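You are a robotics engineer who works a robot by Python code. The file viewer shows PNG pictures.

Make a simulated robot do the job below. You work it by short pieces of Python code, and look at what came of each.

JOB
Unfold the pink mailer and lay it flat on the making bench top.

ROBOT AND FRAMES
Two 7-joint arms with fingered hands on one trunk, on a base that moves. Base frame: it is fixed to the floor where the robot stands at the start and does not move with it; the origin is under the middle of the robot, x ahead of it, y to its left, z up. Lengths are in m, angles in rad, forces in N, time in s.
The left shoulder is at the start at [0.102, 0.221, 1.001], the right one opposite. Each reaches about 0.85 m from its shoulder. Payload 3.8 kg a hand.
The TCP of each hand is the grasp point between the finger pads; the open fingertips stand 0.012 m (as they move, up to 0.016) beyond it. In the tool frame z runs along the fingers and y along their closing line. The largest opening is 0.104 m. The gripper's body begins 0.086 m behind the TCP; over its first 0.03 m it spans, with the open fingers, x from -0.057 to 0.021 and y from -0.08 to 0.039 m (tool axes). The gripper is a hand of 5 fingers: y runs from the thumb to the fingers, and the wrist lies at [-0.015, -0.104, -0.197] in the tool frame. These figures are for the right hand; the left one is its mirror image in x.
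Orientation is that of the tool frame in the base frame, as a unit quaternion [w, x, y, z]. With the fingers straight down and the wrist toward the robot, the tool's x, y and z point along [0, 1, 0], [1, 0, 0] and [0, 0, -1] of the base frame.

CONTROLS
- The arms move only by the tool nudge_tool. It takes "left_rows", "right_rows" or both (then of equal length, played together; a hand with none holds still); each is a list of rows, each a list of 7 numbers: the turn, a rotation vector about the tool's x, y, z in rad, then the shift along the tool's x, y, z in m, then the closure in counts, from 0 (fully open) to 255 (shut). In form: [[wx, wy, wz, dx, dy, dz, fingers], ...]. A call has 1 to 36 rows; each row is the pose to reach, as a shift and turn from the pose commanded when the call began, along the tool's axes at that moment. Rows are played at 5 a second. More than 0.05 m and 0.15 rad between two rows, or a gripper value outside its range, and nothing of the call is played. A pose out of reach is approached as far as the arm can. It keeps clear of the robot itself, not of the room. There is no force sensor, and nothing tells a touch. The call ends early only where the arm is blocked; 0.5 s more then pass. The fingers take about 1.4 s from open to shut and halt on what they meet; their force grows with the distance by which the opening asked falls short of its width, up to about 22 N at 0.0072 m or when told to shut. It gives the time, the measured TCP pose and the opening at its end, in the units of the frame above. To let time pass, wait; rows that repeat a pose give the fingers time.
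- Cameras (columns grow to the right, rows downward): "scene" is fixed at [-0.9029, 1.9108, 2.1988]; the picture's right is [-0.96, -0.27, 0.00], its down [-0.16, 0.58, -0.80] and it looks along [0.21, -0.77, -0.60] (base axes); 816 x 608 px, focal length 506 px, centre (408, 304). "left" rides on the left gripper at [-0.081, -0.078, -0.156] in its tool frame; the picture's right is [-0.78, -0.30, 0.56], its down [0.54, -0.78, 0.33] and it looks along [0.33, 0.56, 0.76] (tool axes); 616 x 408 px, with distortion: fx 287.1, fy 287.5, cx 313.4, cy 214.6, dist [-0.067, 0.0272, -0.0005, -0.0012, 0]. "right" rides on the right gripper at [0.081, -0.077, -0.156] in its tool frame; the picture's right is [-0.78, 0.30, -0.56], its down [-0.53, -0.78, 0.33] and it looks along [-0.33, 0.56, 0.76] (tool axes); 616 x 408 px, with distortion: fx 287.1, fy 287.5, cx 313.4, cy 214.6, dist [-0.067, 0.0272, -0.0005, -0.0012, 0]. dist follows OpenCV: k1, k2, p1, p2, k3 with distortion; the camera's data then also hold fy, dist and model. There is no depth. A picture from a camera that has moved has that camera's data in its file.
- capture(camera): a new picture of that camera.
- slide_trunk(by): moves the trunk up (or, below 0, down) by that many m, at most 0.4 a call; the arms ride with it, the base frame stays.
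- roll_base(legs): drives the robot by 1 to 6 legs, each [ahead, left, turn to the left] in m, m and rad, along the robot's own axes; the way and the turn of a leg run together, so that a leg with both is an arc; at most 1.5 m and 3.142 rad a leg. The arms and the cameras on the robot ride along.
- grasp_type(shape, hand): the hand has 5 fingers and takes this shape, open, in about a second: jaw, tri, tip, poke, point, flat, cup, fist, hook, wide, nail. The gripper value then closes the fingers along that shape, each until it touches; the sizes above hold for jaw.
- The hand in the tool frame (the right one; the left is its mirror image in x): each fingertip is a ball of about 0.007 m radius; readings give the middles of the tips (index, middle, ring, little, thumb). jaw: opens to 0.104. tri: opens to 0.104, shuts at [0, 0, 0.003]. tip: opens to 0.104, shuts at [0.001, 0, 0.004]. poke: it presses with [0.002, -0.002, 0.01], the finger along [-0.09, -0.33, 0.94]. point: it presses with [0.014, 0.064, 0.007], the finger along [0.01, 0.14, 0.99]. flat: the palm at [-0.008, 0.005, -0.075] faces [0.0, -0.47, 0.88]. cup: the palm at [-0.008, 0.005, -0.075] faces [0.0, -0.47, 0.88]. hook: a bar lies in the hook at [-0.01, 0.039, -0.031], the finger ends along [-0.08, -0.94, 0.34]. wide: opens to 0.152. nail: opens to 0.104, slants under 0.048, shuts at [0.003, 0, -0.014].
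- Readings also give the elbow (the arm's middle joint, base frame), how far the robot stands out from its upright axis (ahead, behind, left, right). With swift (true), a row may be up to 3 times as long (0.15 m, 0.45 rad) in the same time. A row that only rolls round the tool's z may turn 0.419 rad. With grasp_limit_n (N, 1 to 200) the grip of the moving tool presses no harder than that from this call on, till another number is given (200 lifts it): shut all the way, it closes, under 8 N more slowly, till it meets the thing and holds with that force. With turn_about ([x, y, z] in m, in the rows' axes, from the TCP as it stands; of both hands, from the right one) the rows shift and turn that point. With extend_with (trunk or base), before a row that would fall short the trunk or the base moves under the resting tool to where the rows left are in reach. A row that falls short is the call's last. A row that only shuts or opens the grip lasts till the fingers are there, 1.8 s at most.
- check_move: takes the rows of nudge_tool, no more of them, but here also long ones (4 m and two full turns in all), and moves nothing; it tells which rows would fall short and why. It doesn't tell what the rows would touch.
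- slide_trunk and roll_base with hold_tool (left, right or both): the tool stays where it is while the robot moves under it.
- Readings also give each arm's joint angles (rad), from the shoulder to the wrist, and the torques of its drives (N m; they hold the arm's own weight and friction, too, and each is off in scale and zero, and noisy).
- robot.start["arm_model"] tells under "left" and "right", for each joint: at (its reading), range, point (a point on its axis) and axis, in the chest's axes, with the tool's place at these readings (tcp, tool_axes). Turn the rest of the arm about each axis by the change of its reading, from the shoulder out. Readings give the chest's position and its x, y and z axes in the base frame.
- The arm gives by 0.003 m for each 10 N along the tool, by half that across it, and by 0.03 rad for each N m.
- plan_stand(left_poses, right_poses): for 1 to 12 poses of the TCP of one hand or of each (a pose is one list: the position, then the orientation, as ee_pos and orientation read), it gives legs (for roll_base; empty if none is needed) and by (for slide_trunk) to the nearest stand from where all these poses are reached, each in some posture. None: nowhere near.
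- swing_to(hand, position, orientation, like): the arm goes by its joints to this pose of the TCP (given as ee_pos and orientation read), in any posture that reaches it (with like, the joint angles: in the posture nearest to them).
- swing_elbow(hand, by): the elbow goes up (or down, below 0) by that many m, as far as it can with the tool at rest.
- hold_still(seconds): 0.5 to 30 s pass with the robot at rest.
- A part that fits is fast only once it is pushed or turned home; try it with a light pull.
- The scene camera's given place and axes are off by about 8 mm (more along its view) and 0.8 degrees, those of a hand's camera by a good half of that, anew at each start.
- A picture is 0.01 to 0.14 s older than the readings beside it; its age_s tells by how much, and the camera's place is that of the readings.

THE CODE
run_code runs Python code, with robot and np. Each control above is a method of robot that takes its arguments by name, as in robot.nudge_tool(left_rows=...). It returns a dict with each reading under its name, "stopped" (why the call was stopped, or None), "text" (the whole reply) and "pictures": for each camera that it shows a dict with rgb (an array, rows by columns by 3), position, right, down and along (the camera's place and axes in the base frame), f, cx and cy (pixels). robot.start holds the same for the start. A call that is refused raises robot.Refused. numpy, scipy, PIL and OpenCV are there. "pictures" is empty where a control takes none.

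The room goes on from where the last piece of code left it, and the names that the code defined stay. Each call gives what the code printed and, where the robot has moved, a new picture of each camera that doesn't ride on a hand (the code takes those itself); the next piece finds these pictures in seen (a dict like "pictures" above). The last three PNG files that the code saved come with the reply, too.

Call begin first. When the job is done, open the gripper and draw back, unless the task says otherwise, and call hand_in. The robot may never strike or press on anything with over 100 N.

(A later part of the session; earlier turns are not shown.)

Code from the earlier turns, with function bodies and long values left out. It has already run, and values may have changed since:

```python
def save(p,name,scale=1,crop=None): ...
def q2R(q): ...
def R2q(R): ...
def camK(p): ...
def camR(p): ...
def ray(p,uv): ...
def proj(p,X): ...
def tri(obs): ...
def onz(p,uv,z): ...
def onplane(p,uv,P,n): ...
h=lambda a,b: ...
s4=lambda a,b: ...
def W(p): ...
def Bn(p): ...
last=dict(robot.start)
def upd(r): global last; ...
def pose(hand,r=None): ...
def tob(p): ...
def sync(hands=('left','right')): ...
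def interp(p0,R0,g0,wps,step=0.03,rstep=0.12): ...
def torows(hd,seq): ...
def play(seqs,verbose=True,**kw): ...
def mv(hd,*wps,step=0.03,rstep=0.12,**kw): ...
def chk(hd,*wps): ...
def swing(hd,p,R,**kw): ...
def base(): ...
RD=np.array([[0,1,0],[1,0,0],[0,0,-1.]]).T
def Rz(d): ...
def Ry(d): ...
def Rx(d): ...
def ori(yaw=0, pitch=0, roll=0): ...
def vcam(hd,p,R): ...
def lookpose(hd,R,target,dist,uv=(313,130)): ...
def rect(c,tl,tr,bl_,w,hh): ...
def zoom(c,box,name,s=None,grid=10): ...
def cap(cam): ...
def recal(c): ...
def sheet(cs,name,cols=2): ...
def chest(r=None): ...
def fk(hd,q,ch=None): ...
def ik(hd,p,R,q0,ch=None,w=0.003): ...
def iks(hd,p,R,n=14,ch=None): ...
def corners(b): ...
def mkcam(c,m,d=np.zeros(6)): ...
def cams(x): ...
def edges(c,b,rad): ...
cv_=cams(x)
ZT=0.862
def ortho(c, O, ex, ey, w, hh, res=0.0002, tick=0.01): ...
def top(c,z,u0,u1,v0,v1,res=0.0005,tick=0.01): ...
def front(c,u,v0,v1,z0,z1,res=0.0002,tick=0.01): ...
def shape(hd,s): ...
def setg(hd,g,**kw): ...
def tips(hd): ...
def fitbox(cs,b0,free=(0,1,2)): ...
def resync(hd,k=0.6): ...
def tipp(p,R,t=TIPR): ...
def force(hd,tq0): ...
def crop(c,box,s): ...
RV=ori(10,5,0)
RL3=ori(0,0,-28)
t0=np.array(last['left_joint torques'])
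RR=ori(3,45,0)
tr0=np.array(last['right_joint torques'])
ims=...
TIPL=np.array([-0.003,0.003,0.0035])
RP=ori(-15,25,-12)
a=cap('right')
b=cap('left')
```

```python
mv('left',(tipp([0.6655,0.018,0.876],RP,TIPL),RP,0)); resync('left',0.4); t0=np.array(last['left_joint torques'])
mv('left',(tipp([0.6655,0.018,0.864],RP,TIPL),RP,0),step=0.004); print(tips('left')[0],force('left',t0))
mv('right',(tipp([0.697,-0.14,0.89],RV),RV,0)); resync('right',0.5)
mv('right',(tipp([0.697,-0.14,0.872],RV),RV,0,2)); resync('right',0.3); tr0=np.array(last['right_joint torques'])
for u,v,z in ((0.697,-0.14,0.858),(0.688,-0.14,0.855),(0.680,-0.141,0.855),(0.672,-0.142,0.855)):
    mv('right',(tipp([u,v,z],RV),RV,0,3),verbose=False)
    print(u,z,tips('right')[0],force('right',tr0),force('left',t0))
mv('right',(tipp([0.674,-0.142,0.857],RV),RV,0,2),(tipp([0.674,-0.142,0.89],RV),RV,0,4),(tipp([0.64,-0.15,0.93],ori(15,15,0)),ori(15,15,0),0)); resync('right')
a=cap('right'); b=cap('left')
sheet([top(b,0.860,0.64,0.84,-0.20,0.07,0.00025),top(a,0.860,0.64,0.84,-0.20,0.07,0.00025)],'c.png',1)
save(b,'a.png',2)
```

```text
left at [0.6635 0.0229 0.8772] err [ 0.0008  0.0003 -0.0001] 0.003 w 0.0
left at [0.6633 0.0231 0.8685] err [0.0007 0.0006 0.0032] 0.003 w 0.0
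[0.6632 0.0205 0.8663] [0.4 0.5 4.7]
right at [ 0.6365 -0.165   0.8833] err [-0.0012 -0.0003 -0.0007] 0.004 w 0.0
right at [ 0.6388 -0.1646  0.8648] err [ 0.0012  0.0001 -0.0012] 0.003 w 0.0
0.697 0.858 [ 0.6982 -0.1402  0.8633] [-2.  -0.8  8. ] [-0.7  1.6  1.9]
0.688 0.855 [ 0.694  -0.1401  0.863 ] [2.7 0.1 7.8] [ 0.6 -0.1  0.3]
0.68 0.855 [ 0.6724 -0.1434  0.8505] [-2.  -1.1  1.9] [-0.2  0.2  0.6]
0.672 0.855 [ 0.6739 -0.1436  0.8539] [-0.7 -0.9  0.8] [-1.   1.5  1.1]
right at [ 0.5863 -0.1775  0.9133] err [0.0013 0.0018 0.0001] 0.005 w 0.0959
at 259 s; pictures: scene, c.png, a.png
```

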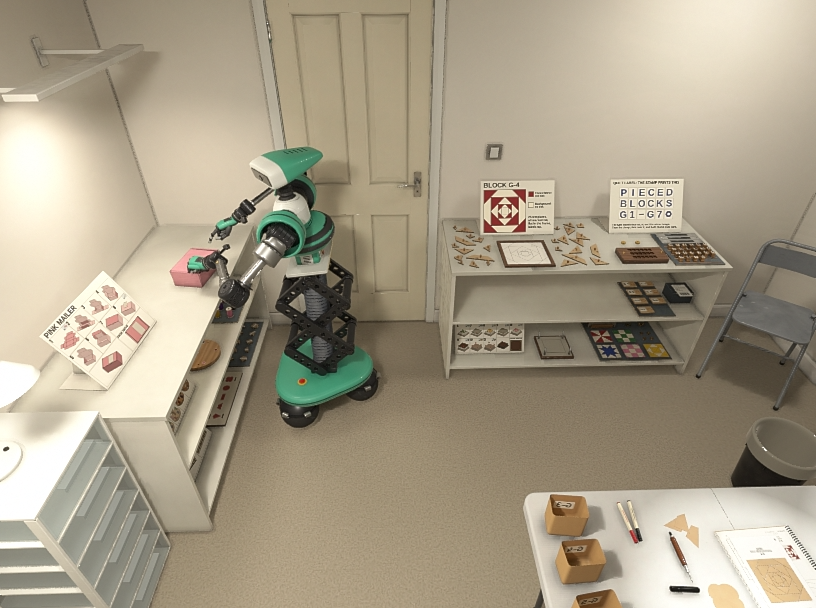

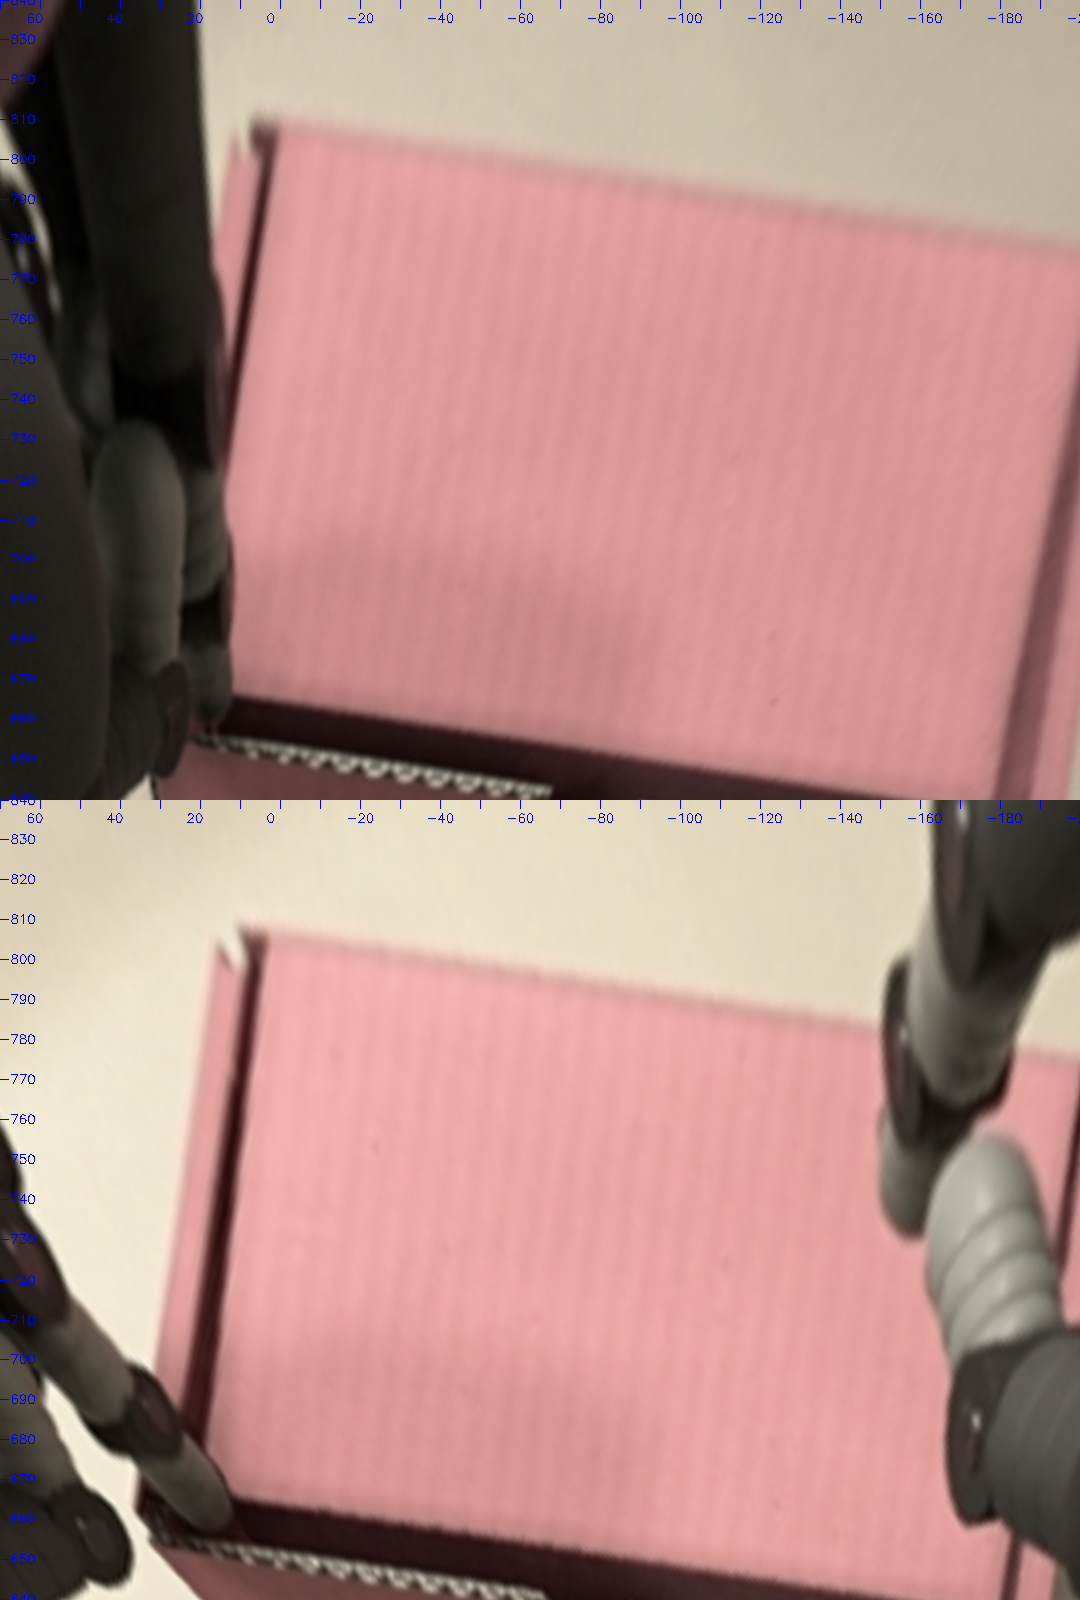

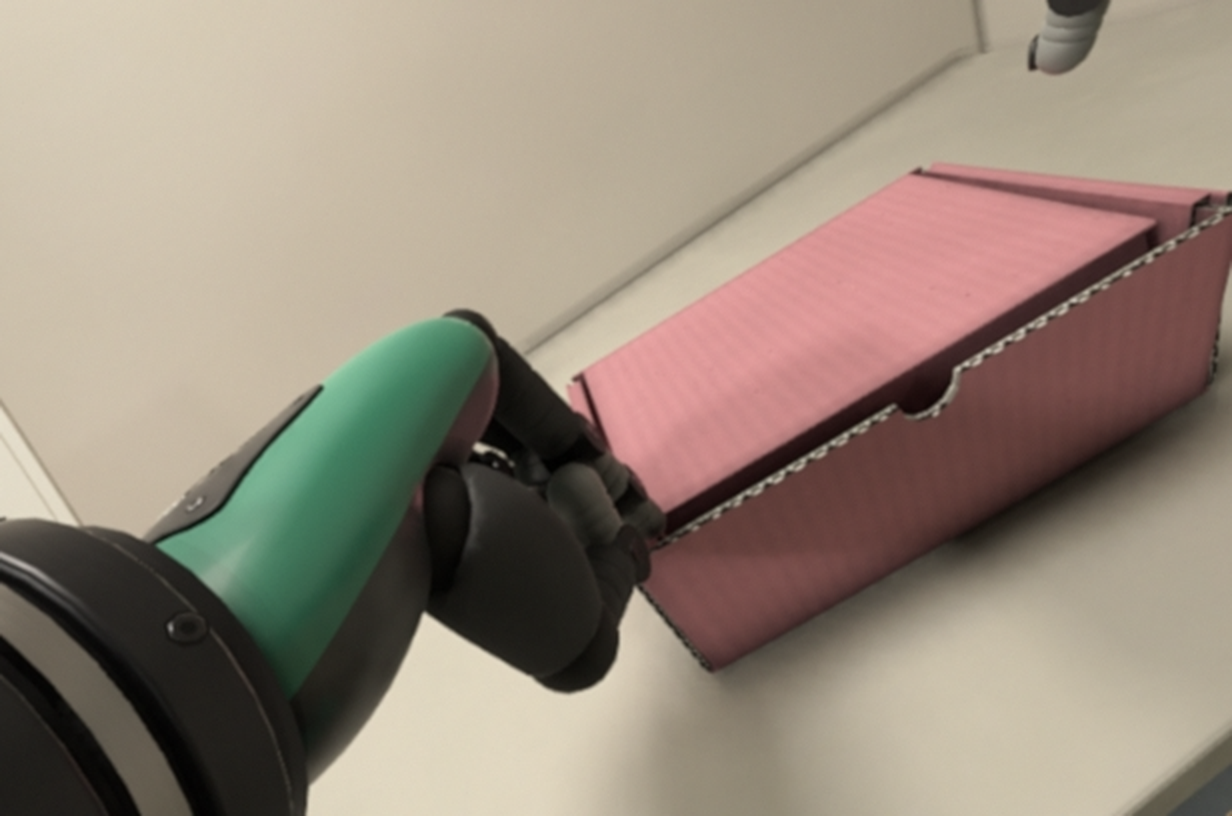

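```python
mv('left',(tipp([0.664,0.02,0.91],RP,TIPL),RP,0),step=0.01); resync('left')
mv('left',([0.72,0.06,0.92],ori(-45,0,0),0)); resync('left')
mv('right',([0.70,-0.22,0.93],ori(45,0,0),0)); resync('right')
a=cap('right'); b=cap('left')
save(a,'a.png',2); save(b,'b.png',2); print(a['position'],b['position'])
sheet([top(b,0.860,0.60,0.82,-0.23,0.06,0.0003),top(a,0.860,0.60,0.82,-0.23,0.06,0.0003)],'c.png',1)
```

```text
left at [0.6614 0.0253 0.9127] err [0.0002 0.0007 0.0014] 0.003 w 0.0
left at [0.7207 0.0603 0.9191] err [ 0.0007  0.0003 -0.0009] 0.009 w 0.0
right at [ 0.6982 -0.2209  0.9307] err [-0.0018 -0.0009  0.0007] 0.005 w 0.0959
[ 0.5907 -0.2197  1.0896] [0.6094 0.0609 1.0773]
at 264 s; pictures: scene, a.png, b.png, c.png
```

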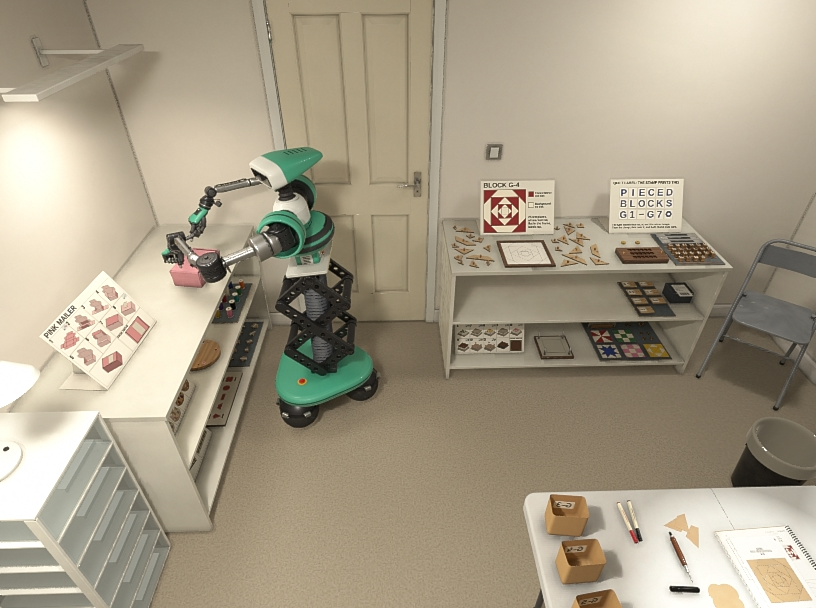

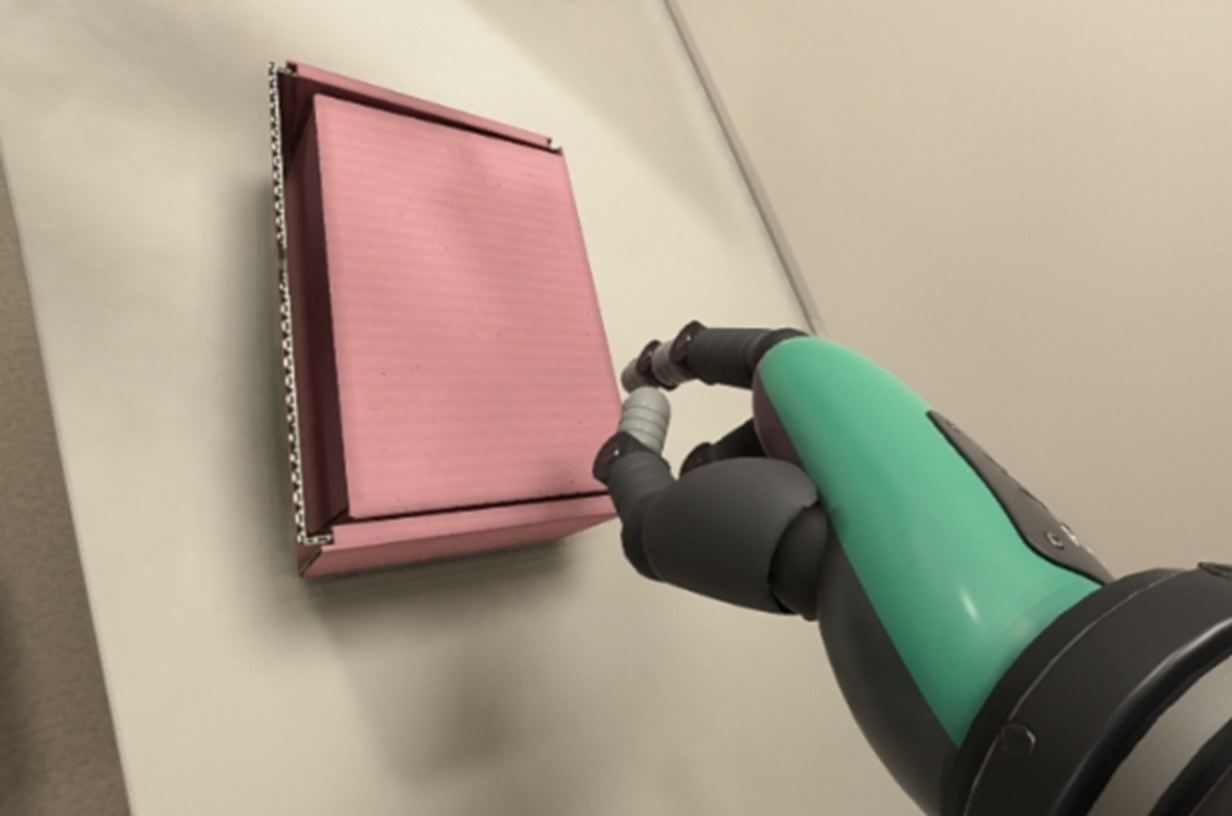

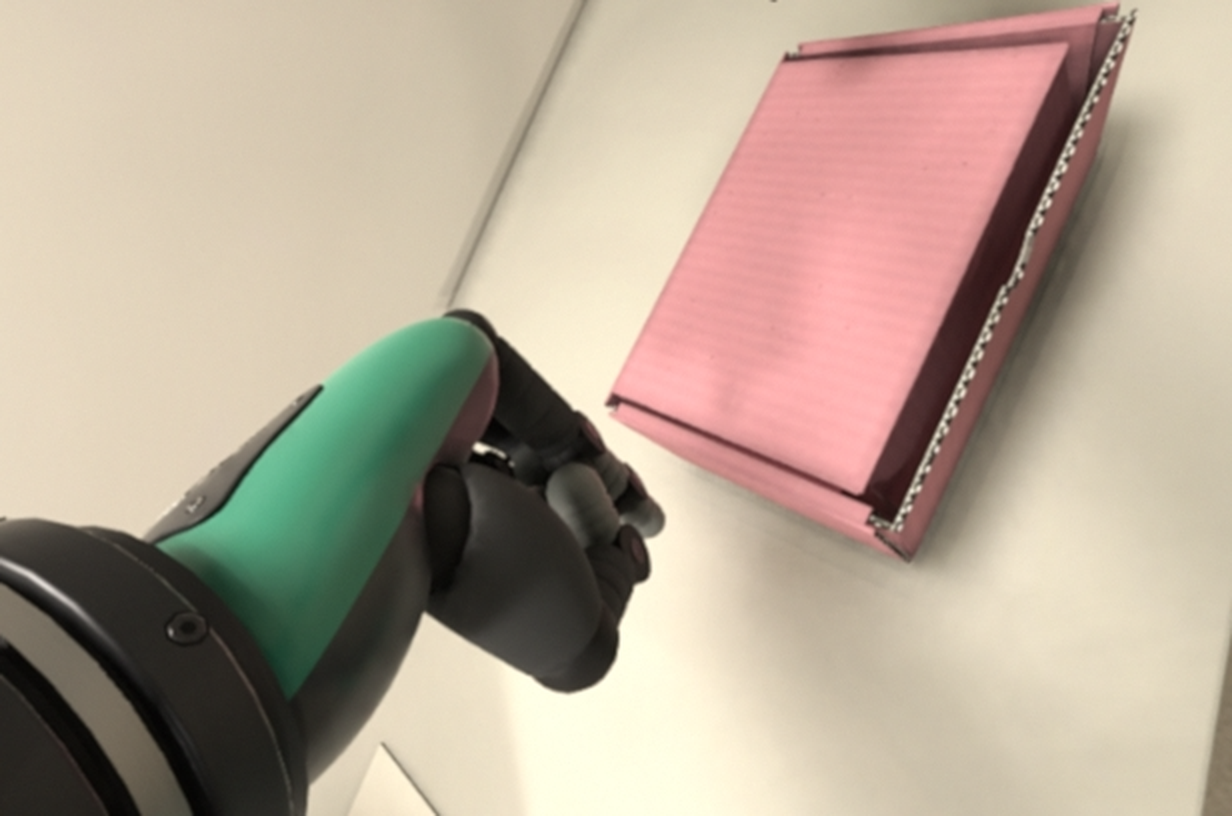

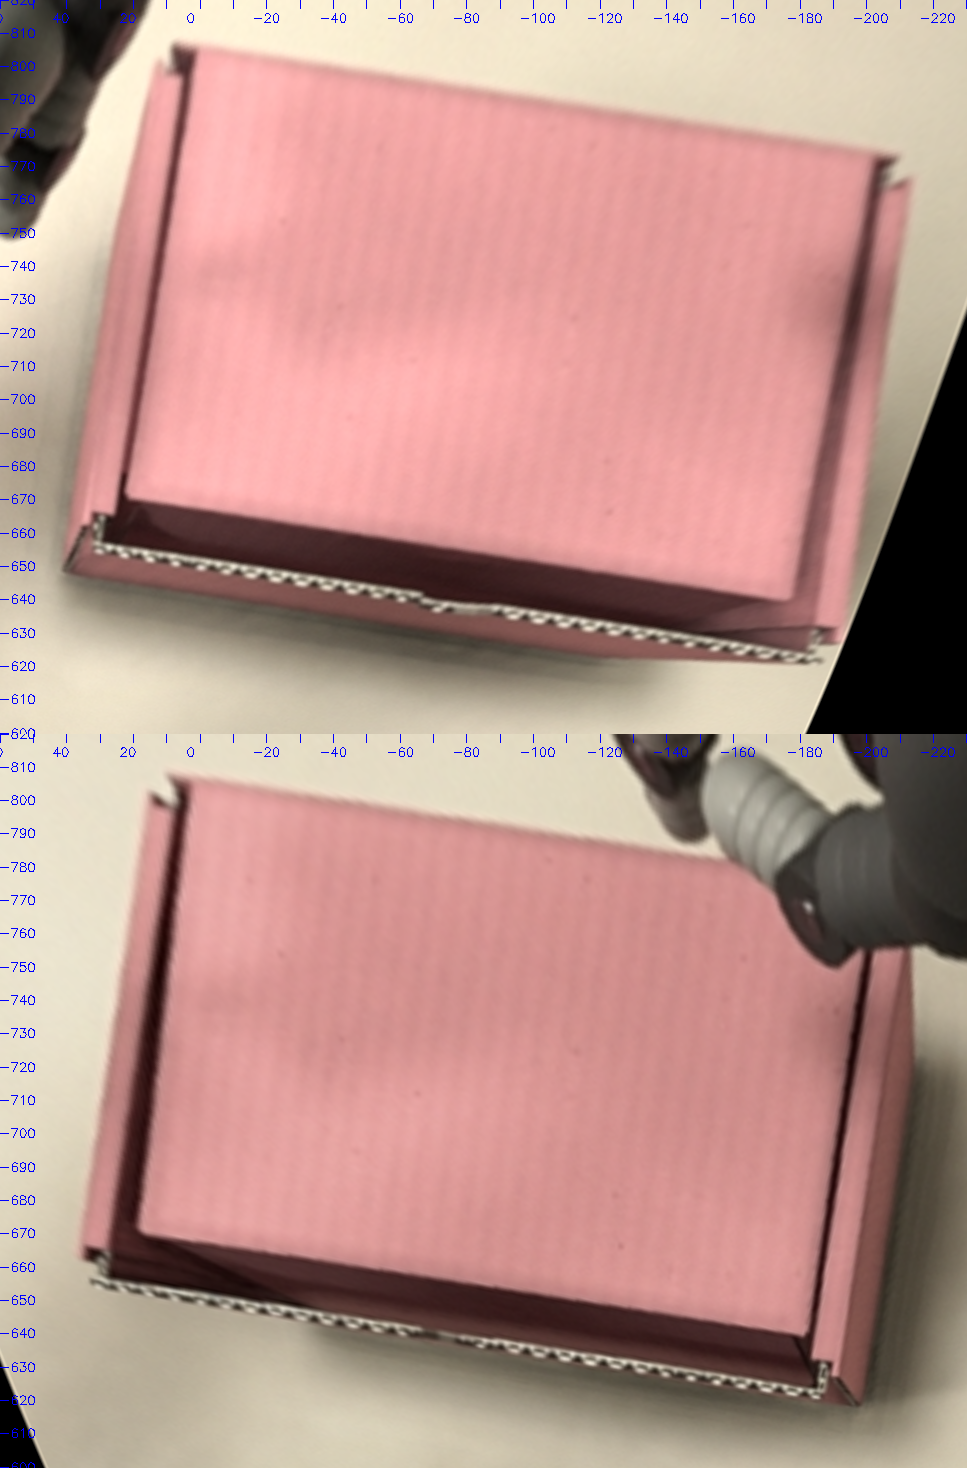

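```python
BX=np.array([0.7146,-0.0894,0.]); BY=-8.85
def bp(a,b,z): return BX+Rz(BY)@np.array([a,b,z])
def pb(p): return Rz(-BY)@(np.array(p)-BX)
def span(T,I,lean):
    y=np.array(I)-np.array(T); y/=np.linalg.norm(y); z=np.array([0,0,-1.]); z-=y*(y@z); z/=np.linalg.norm(z)
    R=np.array([np.cross(y,z),y,z]).T
    return R@Ry(lean)
mv('right',([0.62,-0.24,0.95],ori(30,15,0),0))
mv('left',([0.73,0.03,0.95],ori(-50,0,0),0))
shape('left','tip')
T=bp(0.010,0.1135,0.871); I=bp(0.0845,0.0275,0.853)
RH=span(T,I,-20); print(RH)
TH_=np.array([-0.0005,-0.059,0.0025])
pH=T-RH@TH_; print(pH,pb(pH+RH@np.array([0,0.0576,0.003])),'wrist',pH+RH@np.array([0.015,-0.104,-0.197]))
r=chk('left',(pH+[0.005,0,0.05],RH),(pH,RH))
```

```text
right at [ 0.6198 -0.2437  0.9508] err [-0.0002 -0.0037  0.0008] 0.008 w 0.0959
left at [0.7313 0.0307 0.9494] err [ 0.0013  0.0007 -0.0006] 0.005 w 0.0
[[ 0.7681  0.5242 -0.3678]
 [ 0.544  -0.8372 -0.0571]
 [-0.3378 -0.1563 -0.9282]]
[ 0.7742 -0.0278  0.8639] [0.0856 0.0267 0.8521] wrist [0.8036 0.0787 1.058 ]
left hand would fall short: row 1, 2 (row 1: the arm is stretched; short by 0.018 m and 0.087 rad; the last pose is in reach with the trunk moved by -0.2 m; with extend_with the robot looks for a place from which the rows are in reach)
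left fingertips at the last pose, as now bent (base frame): [[0.788, 0.17, 0.852], [0.764, 0.224, 0.905], [0.773, 0.24, 0.909], [0.781, 0.25, 0.911], [0.701, 0.245, 0.871]]
at 268 s; pictures: scene
```

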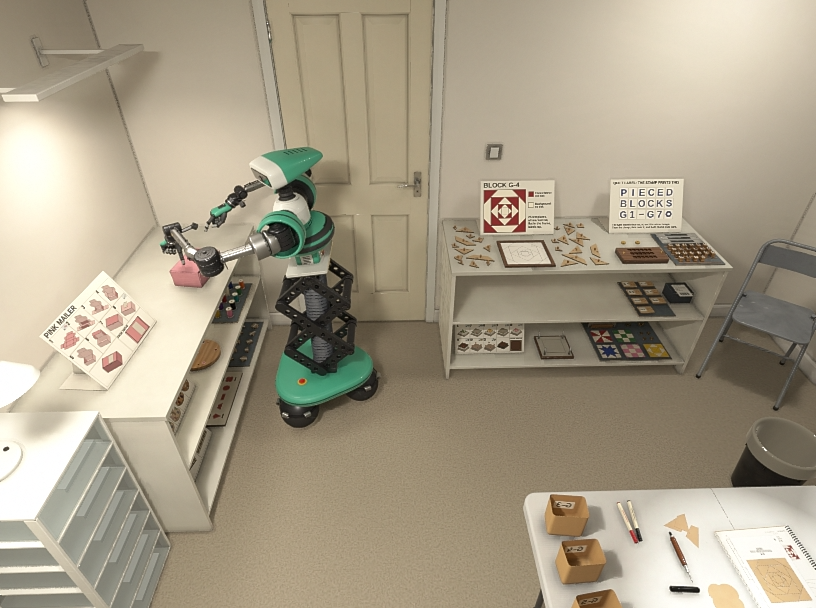

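```python
print([onz(cv_[9],uv,z) for uv,z in (((508,325),0.1),((542,223),0.1),((528,290),0.2))], base(), last['stands out'])
mv('left',([0.68,0.05,0.98],ori(-50,0,0),0)); mv('right',([0.56,-0.24,0.97],ori(30,15,0),0))
r=upd(robot.roll_base(legs=[[0.07,-0.02,0]])); sync(); print(base(), r['stands out'])
a=cap('right'); b=cap('left')
sheet([top(b,0.860,0.60,0.82,-0.23,0.06,0.0003),top(a,0.860,0.60,0.82,-0.23,0.06,0.0003)],'c.png',1)
r=chk('left',(pH+[0.005,0,0.05],RH),(pH,RH))
```

```text
[array([0.3409, 0.2068, 0.1   ]), array([ 0.354 , -0.1578,  0.1   ]), array([0.3554, 0.0831, 0.2   ])] (array([0.1375, 0.0295]), np.float64(0.04710009002935267)) [0.652, 0.371, 0.403, 0.579]
left at [0.6795 0.0501 0.9811] err [-0.0005  0.0001  0.0011] 0.006 w 0.0988
right at [ 0.561  -0.2405  0.9697] err [ 0.001  -0.0005 -0.0003] 0.008 w 0.0959
(array([0.2144, 0.0107]), np.float64(0.33357898759476456)) [0.601, 0.373, 0.444, 0.579]
every row is in reach
left fingertips at the last pose, as now bent (base frame): [[0.788, 0.17, 0.854], [0.764, 0.224, 0.906], [0.773, 0.24, 0.91], [0.78, 0.25, 0.912], [0.7, 0.245, 0.872]]
at 272 s; pictures: scene, c.png
```

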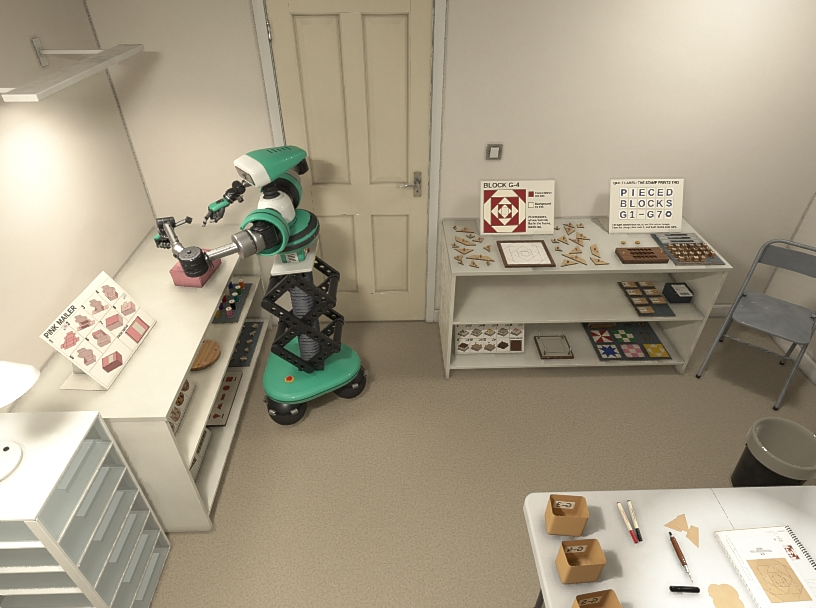

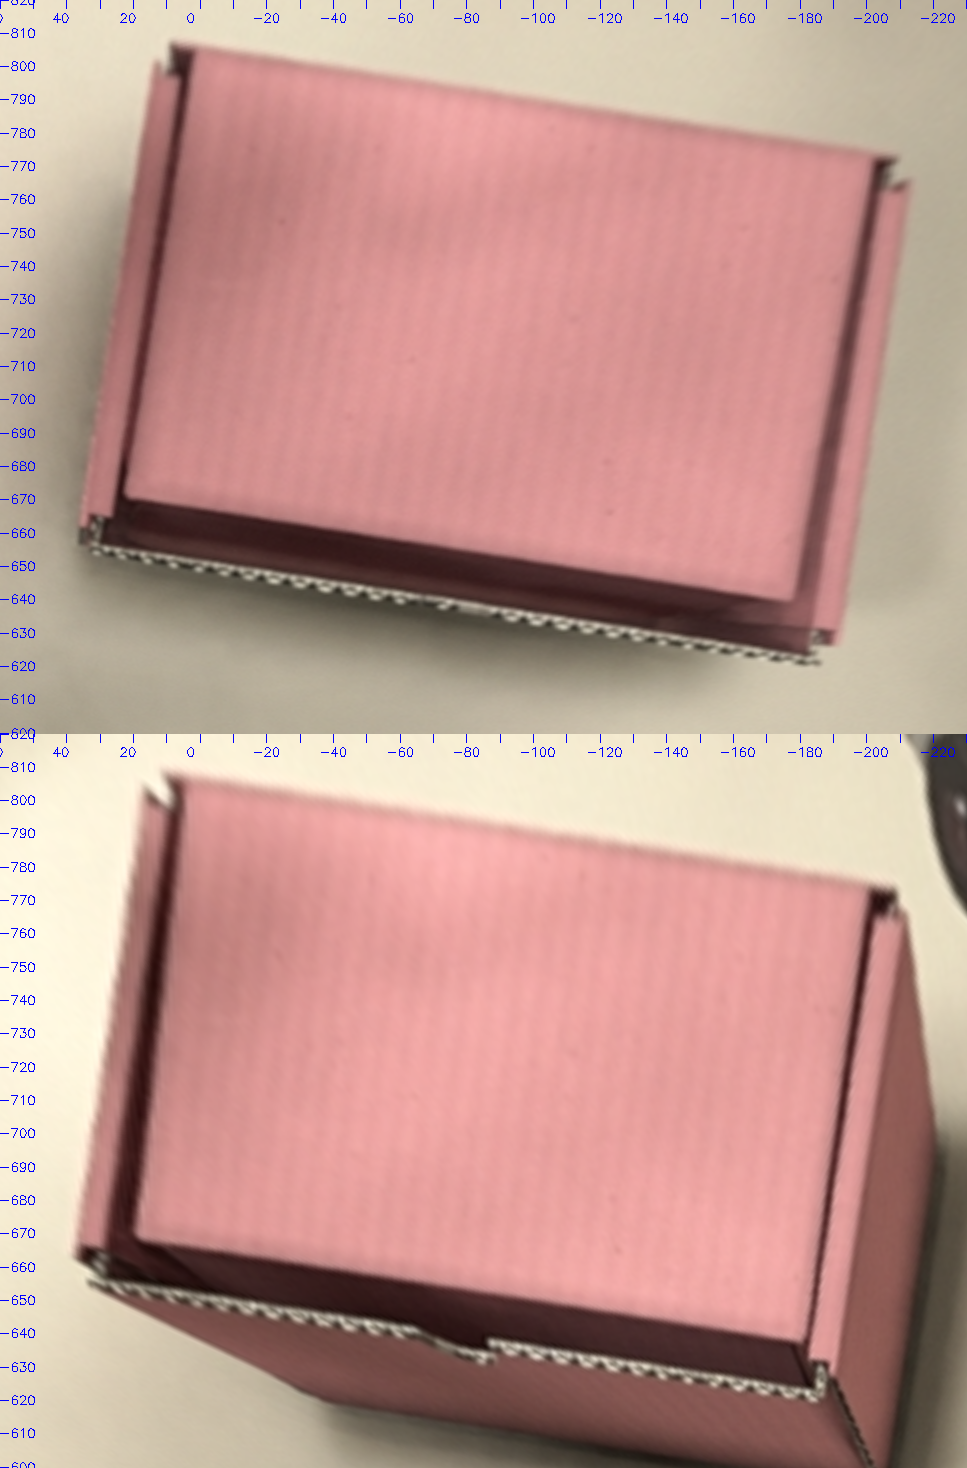

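```python
ea=Rz(BY)@np.array([1.,0,0]); eb=Rz(BY)@np.array([0,1.,0]); ez=np.array([0,0,1.])
mv('left',(pH+0.005*ea+0.05*ez,RH,0)); resync('left',0.7)
mv('left',(pH+0.005*ea+0.02*ez,RH,0)); resync('left',0.4)
mv('left',(pH+0.005*ea+0.005*ez,RH,0),step=0.006); resync('left',0.3); t0=np.array(last['left_joint torques'])
print([pb(t) for t in tips('left')[[0,4]]],last['left_joint angles'],Bn(last['left_elbow']))
mv('right',([0.64,-0.20,0.93],ori(30,15,0),0))
a=cap('right'); b=cap('left'); save(a,'a.png',2); save(b,'b.png',2)
```

```text
left at [ 0.7785 -0.0263  0.9164] err [-0.0006  0.0022  0.0025] 0.006 w 0.0988
left at [ 0.7798 -0.0298  0.8826] err [ 0.0007 -0.0012 -0.0013] 0.005 w 0.0988
left at [ 0.7777 -0.0281  0.8688] err [-0.0014  0.0005 -0.0001] 0.004 w 0.0988
[array([0.0904, 0.0271, 0.8572]), array([0.0141, 0.1137, 0.8757])] [1.375, 0.182, -1.325, 0.874, 1.698, -1.162, -0.323] [0.5315 0.2571 1.0938]
right at [ 0.6373 -0.2008  0.9268] err [-0.0027 -0.0008 -0.0032] 0.004 w 0.0959
at 276 s; pictures: scene, a.png, b.png
```

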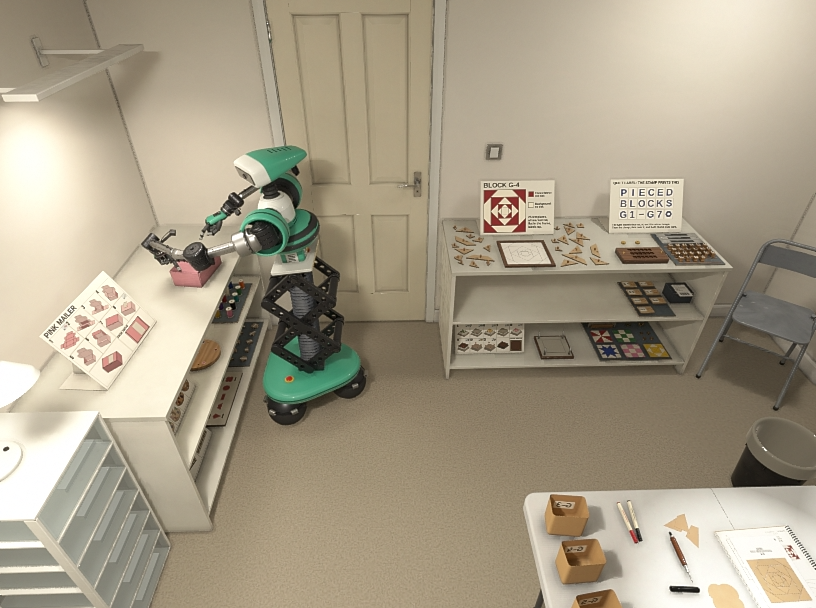

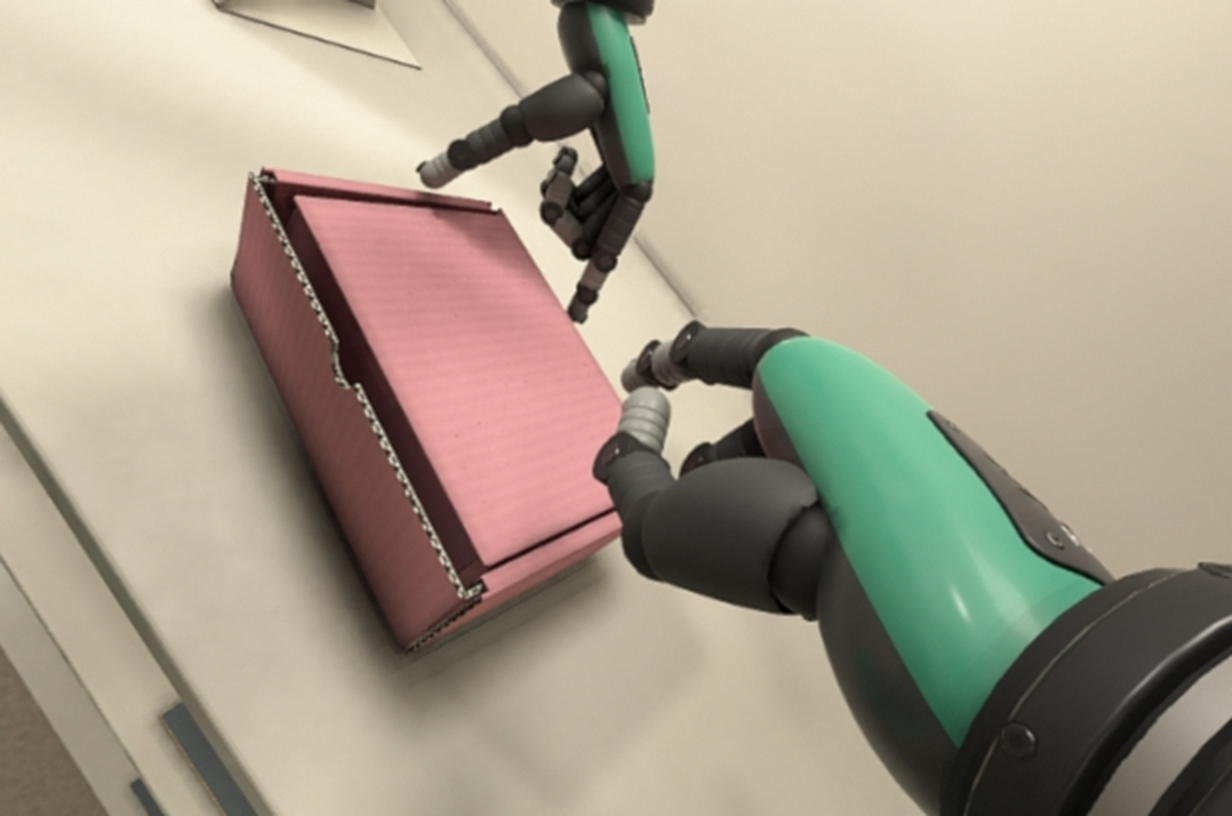

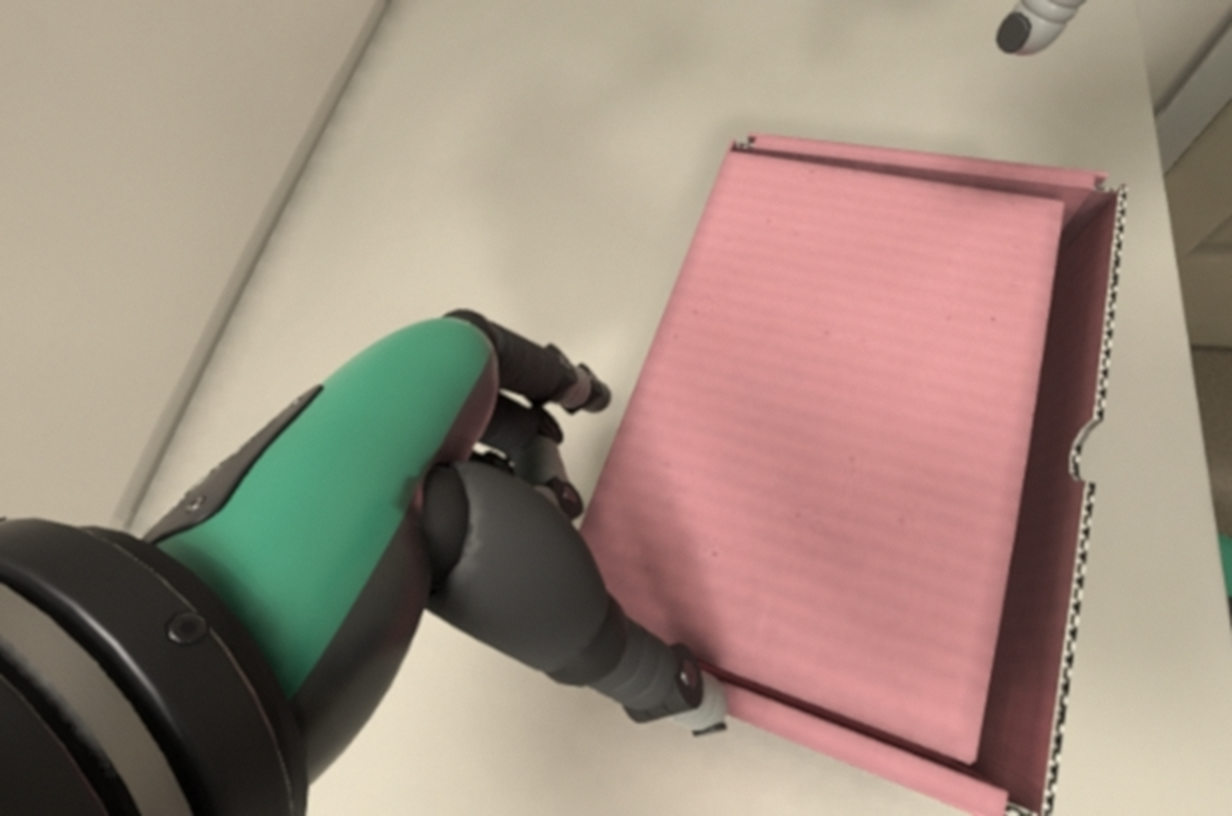

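```python
mv('left',(pH-0.001*ea+0.003*ez-0.001*eb,RH,0,3)); print([pb(t) for t in tips('left')[[0,4]]],force('left',t0))
mv('left',(pH-0.001*ea-0.006*ez-0.001*eb,RH,0,4)); print([pb(t) for t in tips('left')[[0,4]]],force('left',t0))
RS=Rz(BY+12)@Ry(-38)@Rz(90)@RD
r=chk('right',(tipp(bp(-0.085,-0.02,0.92),RS),RS),(tipp(bp(-0.07,0,0.855),RS),RS))
if 'every row' in r['text']:
    mv('right',(tipp(bp(-0.085,-0.02,0.92),RS),RS,0),(tipp(bp(-0.078,0,0.885),RS),RS,0)); resync('right')
    mv('right',(tipp(bp(-0.074,0,0.870),RS),RS,0,2)); resync('right',0.4); tr0=np.array(last['right_joint torques'])
    print([pb(t) for t in tips('right')],last['right_joint angles'],Bn(last['right_elbow']))
a=cap('right'); b=cap('left'); save(a,'a.png',2); save(b,'b.png',2)
```

```text
left at [ 0.773  -0.0297  0.8667] err [-0.     -0.0011 -0.0002] 0.004 w 0.0988
[array([0.086 , 0.0247, 0.8551]), array([0.0097, 0.1114, 0.8736])] [ 0.3 -1.4  0.1]
left at [ 0.7726 -0.029   0.8613] err [-0.0004 -0.0004  0.0034] 0.006 w 0.0988
[array([0.0853, 0.0254, 0.8494]), array([0.0084, 0.1141, 0.87  ])] [ 0.5 -0.5  4. ]
every row is in reach
right fingertips at the last pose, as now bent (base frame): [[0.637, 0.12, 0.854], [0.646, 0.049, 0.913], [0.655, 0.049, 0.927], [0.661, 0.052, 0.938], [0.629, 0.083, 0.872]]
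right at [ 0.6472 -0.1387  0.8924] err [-0.0052  0.001  -0.0008] 0.006 w 0.0959
right at [ 0.6561 -0.1396  0.8782] err [-0.0002  0.0007 -0.    ] 0.005 w 0.0959
[array([-0.0742,  0.001 ,  0.8701]), array([-0.0756, -0.0716,  0.9289]), array([-0.0669, -0.0723,  0.9423]), array([-0.06  , -0.0709,  0.9546]), array([-0.0866, -0.0343,  0.8888])] [1.206, 1.34, -1.506, 2.229, 1.258, -0.435, -0.948] [ 0.3393 -0.4871  1.1347]
at 283 s; pictures: scene, a.png, b.png
```

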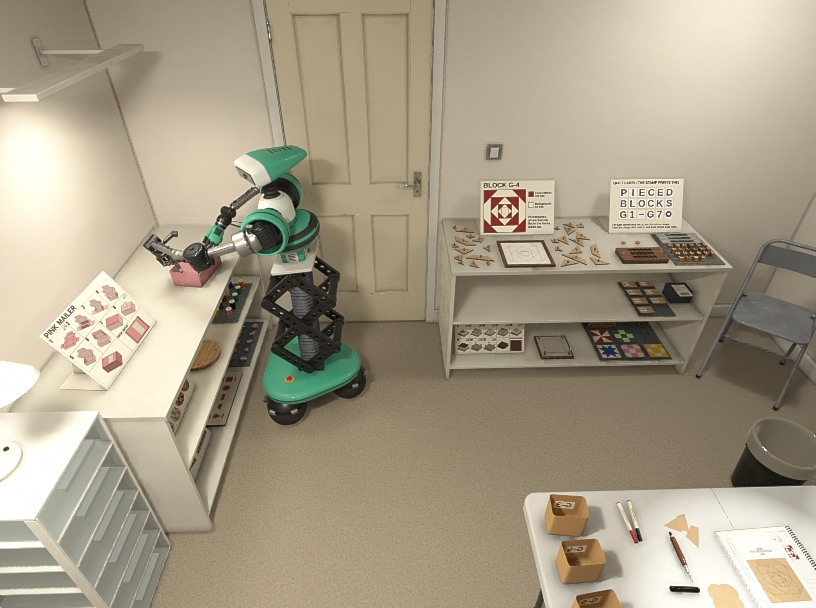

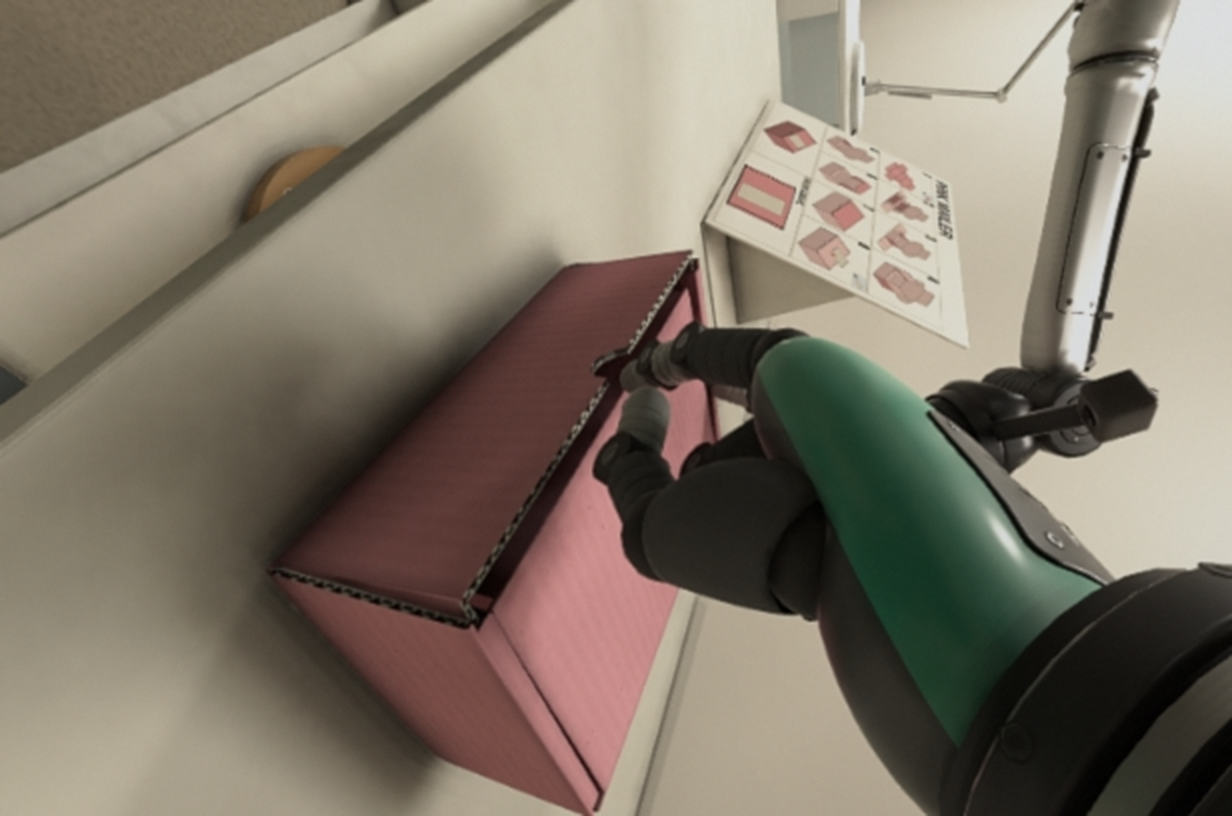

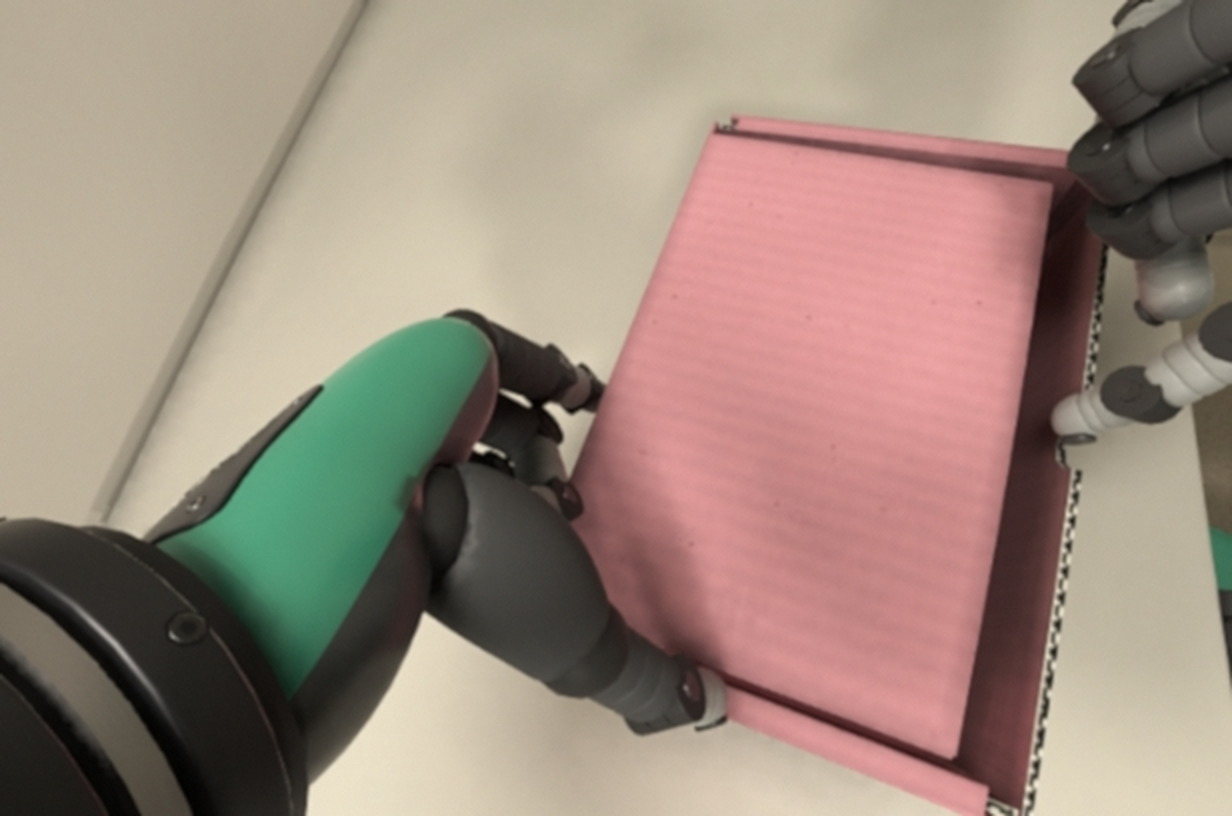

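```python
mv('left',(pH-0.001*ea-0.011*ez-0.002*eb,RH,0,3)); print([pb(t) for t in tips('left')[[0,4]]],force('left',t0))
ims=[]
def rstep(a,z,b=0,R=None,n=3):
    R=RS if R is None else R
    mv('right',(tipp(bp(a,b,z),R),R,0,n),verbose=False)
    F=force('right',tr0); print(a,z,pb(tips('right')[0]),last['right_fingertips'][0],F,force('left',t0))
    ims.extend([cap('left'),cap('right')]); return F
for a_,z in ((-0.072,0.858),(-0.0695,0.854),(-0.065,0.852),(-0.060,0.852)): rstep(a_,z)
sheet([crop(c,(440,150,616,290),3.5) for c in ims[0::2]],'a.png'); save(ims[-2],'b.png',2)
```

```text
left at [ 0.7724 -0.0292  0.8601] err [-0.0005  0.0004  0.0072] 0.018 w 0.0958
[array([0.0852, 0.0253, 0.8474]), array([0.009 , 0.1106, 0.8703])] [-1.   2.6 12.1]
-0.072 0.858 [-0.0719  0.0007  0.858 ] [0.0136, 0.0634, -0.0003] [-2.5 -2.2  1.9] [-1.5  2.3 11.2]
-0.0695 0.854 [-0.0682  0.001   0.8553] [0.0136, 0.0634, -0.0003] [-0.9 -0.3  1.3] [-0.9  2.3 11.1]
-0.065 0.852 [-0.0675 -0.0005  0.8526] [0.0149, 0.0623, 0.0001] [-3.7 -0.   1.6] [-0.9  2.2 11. ]
-0.06 0.852 [-0.0632 -0.001   0.8523] [0.0143, 0.0622, -0.0001] [-8.9 -2.5  3.6] [ 0.2  2.4 10.5]
at 295 s; pictures: scene, a.png, b.png
```

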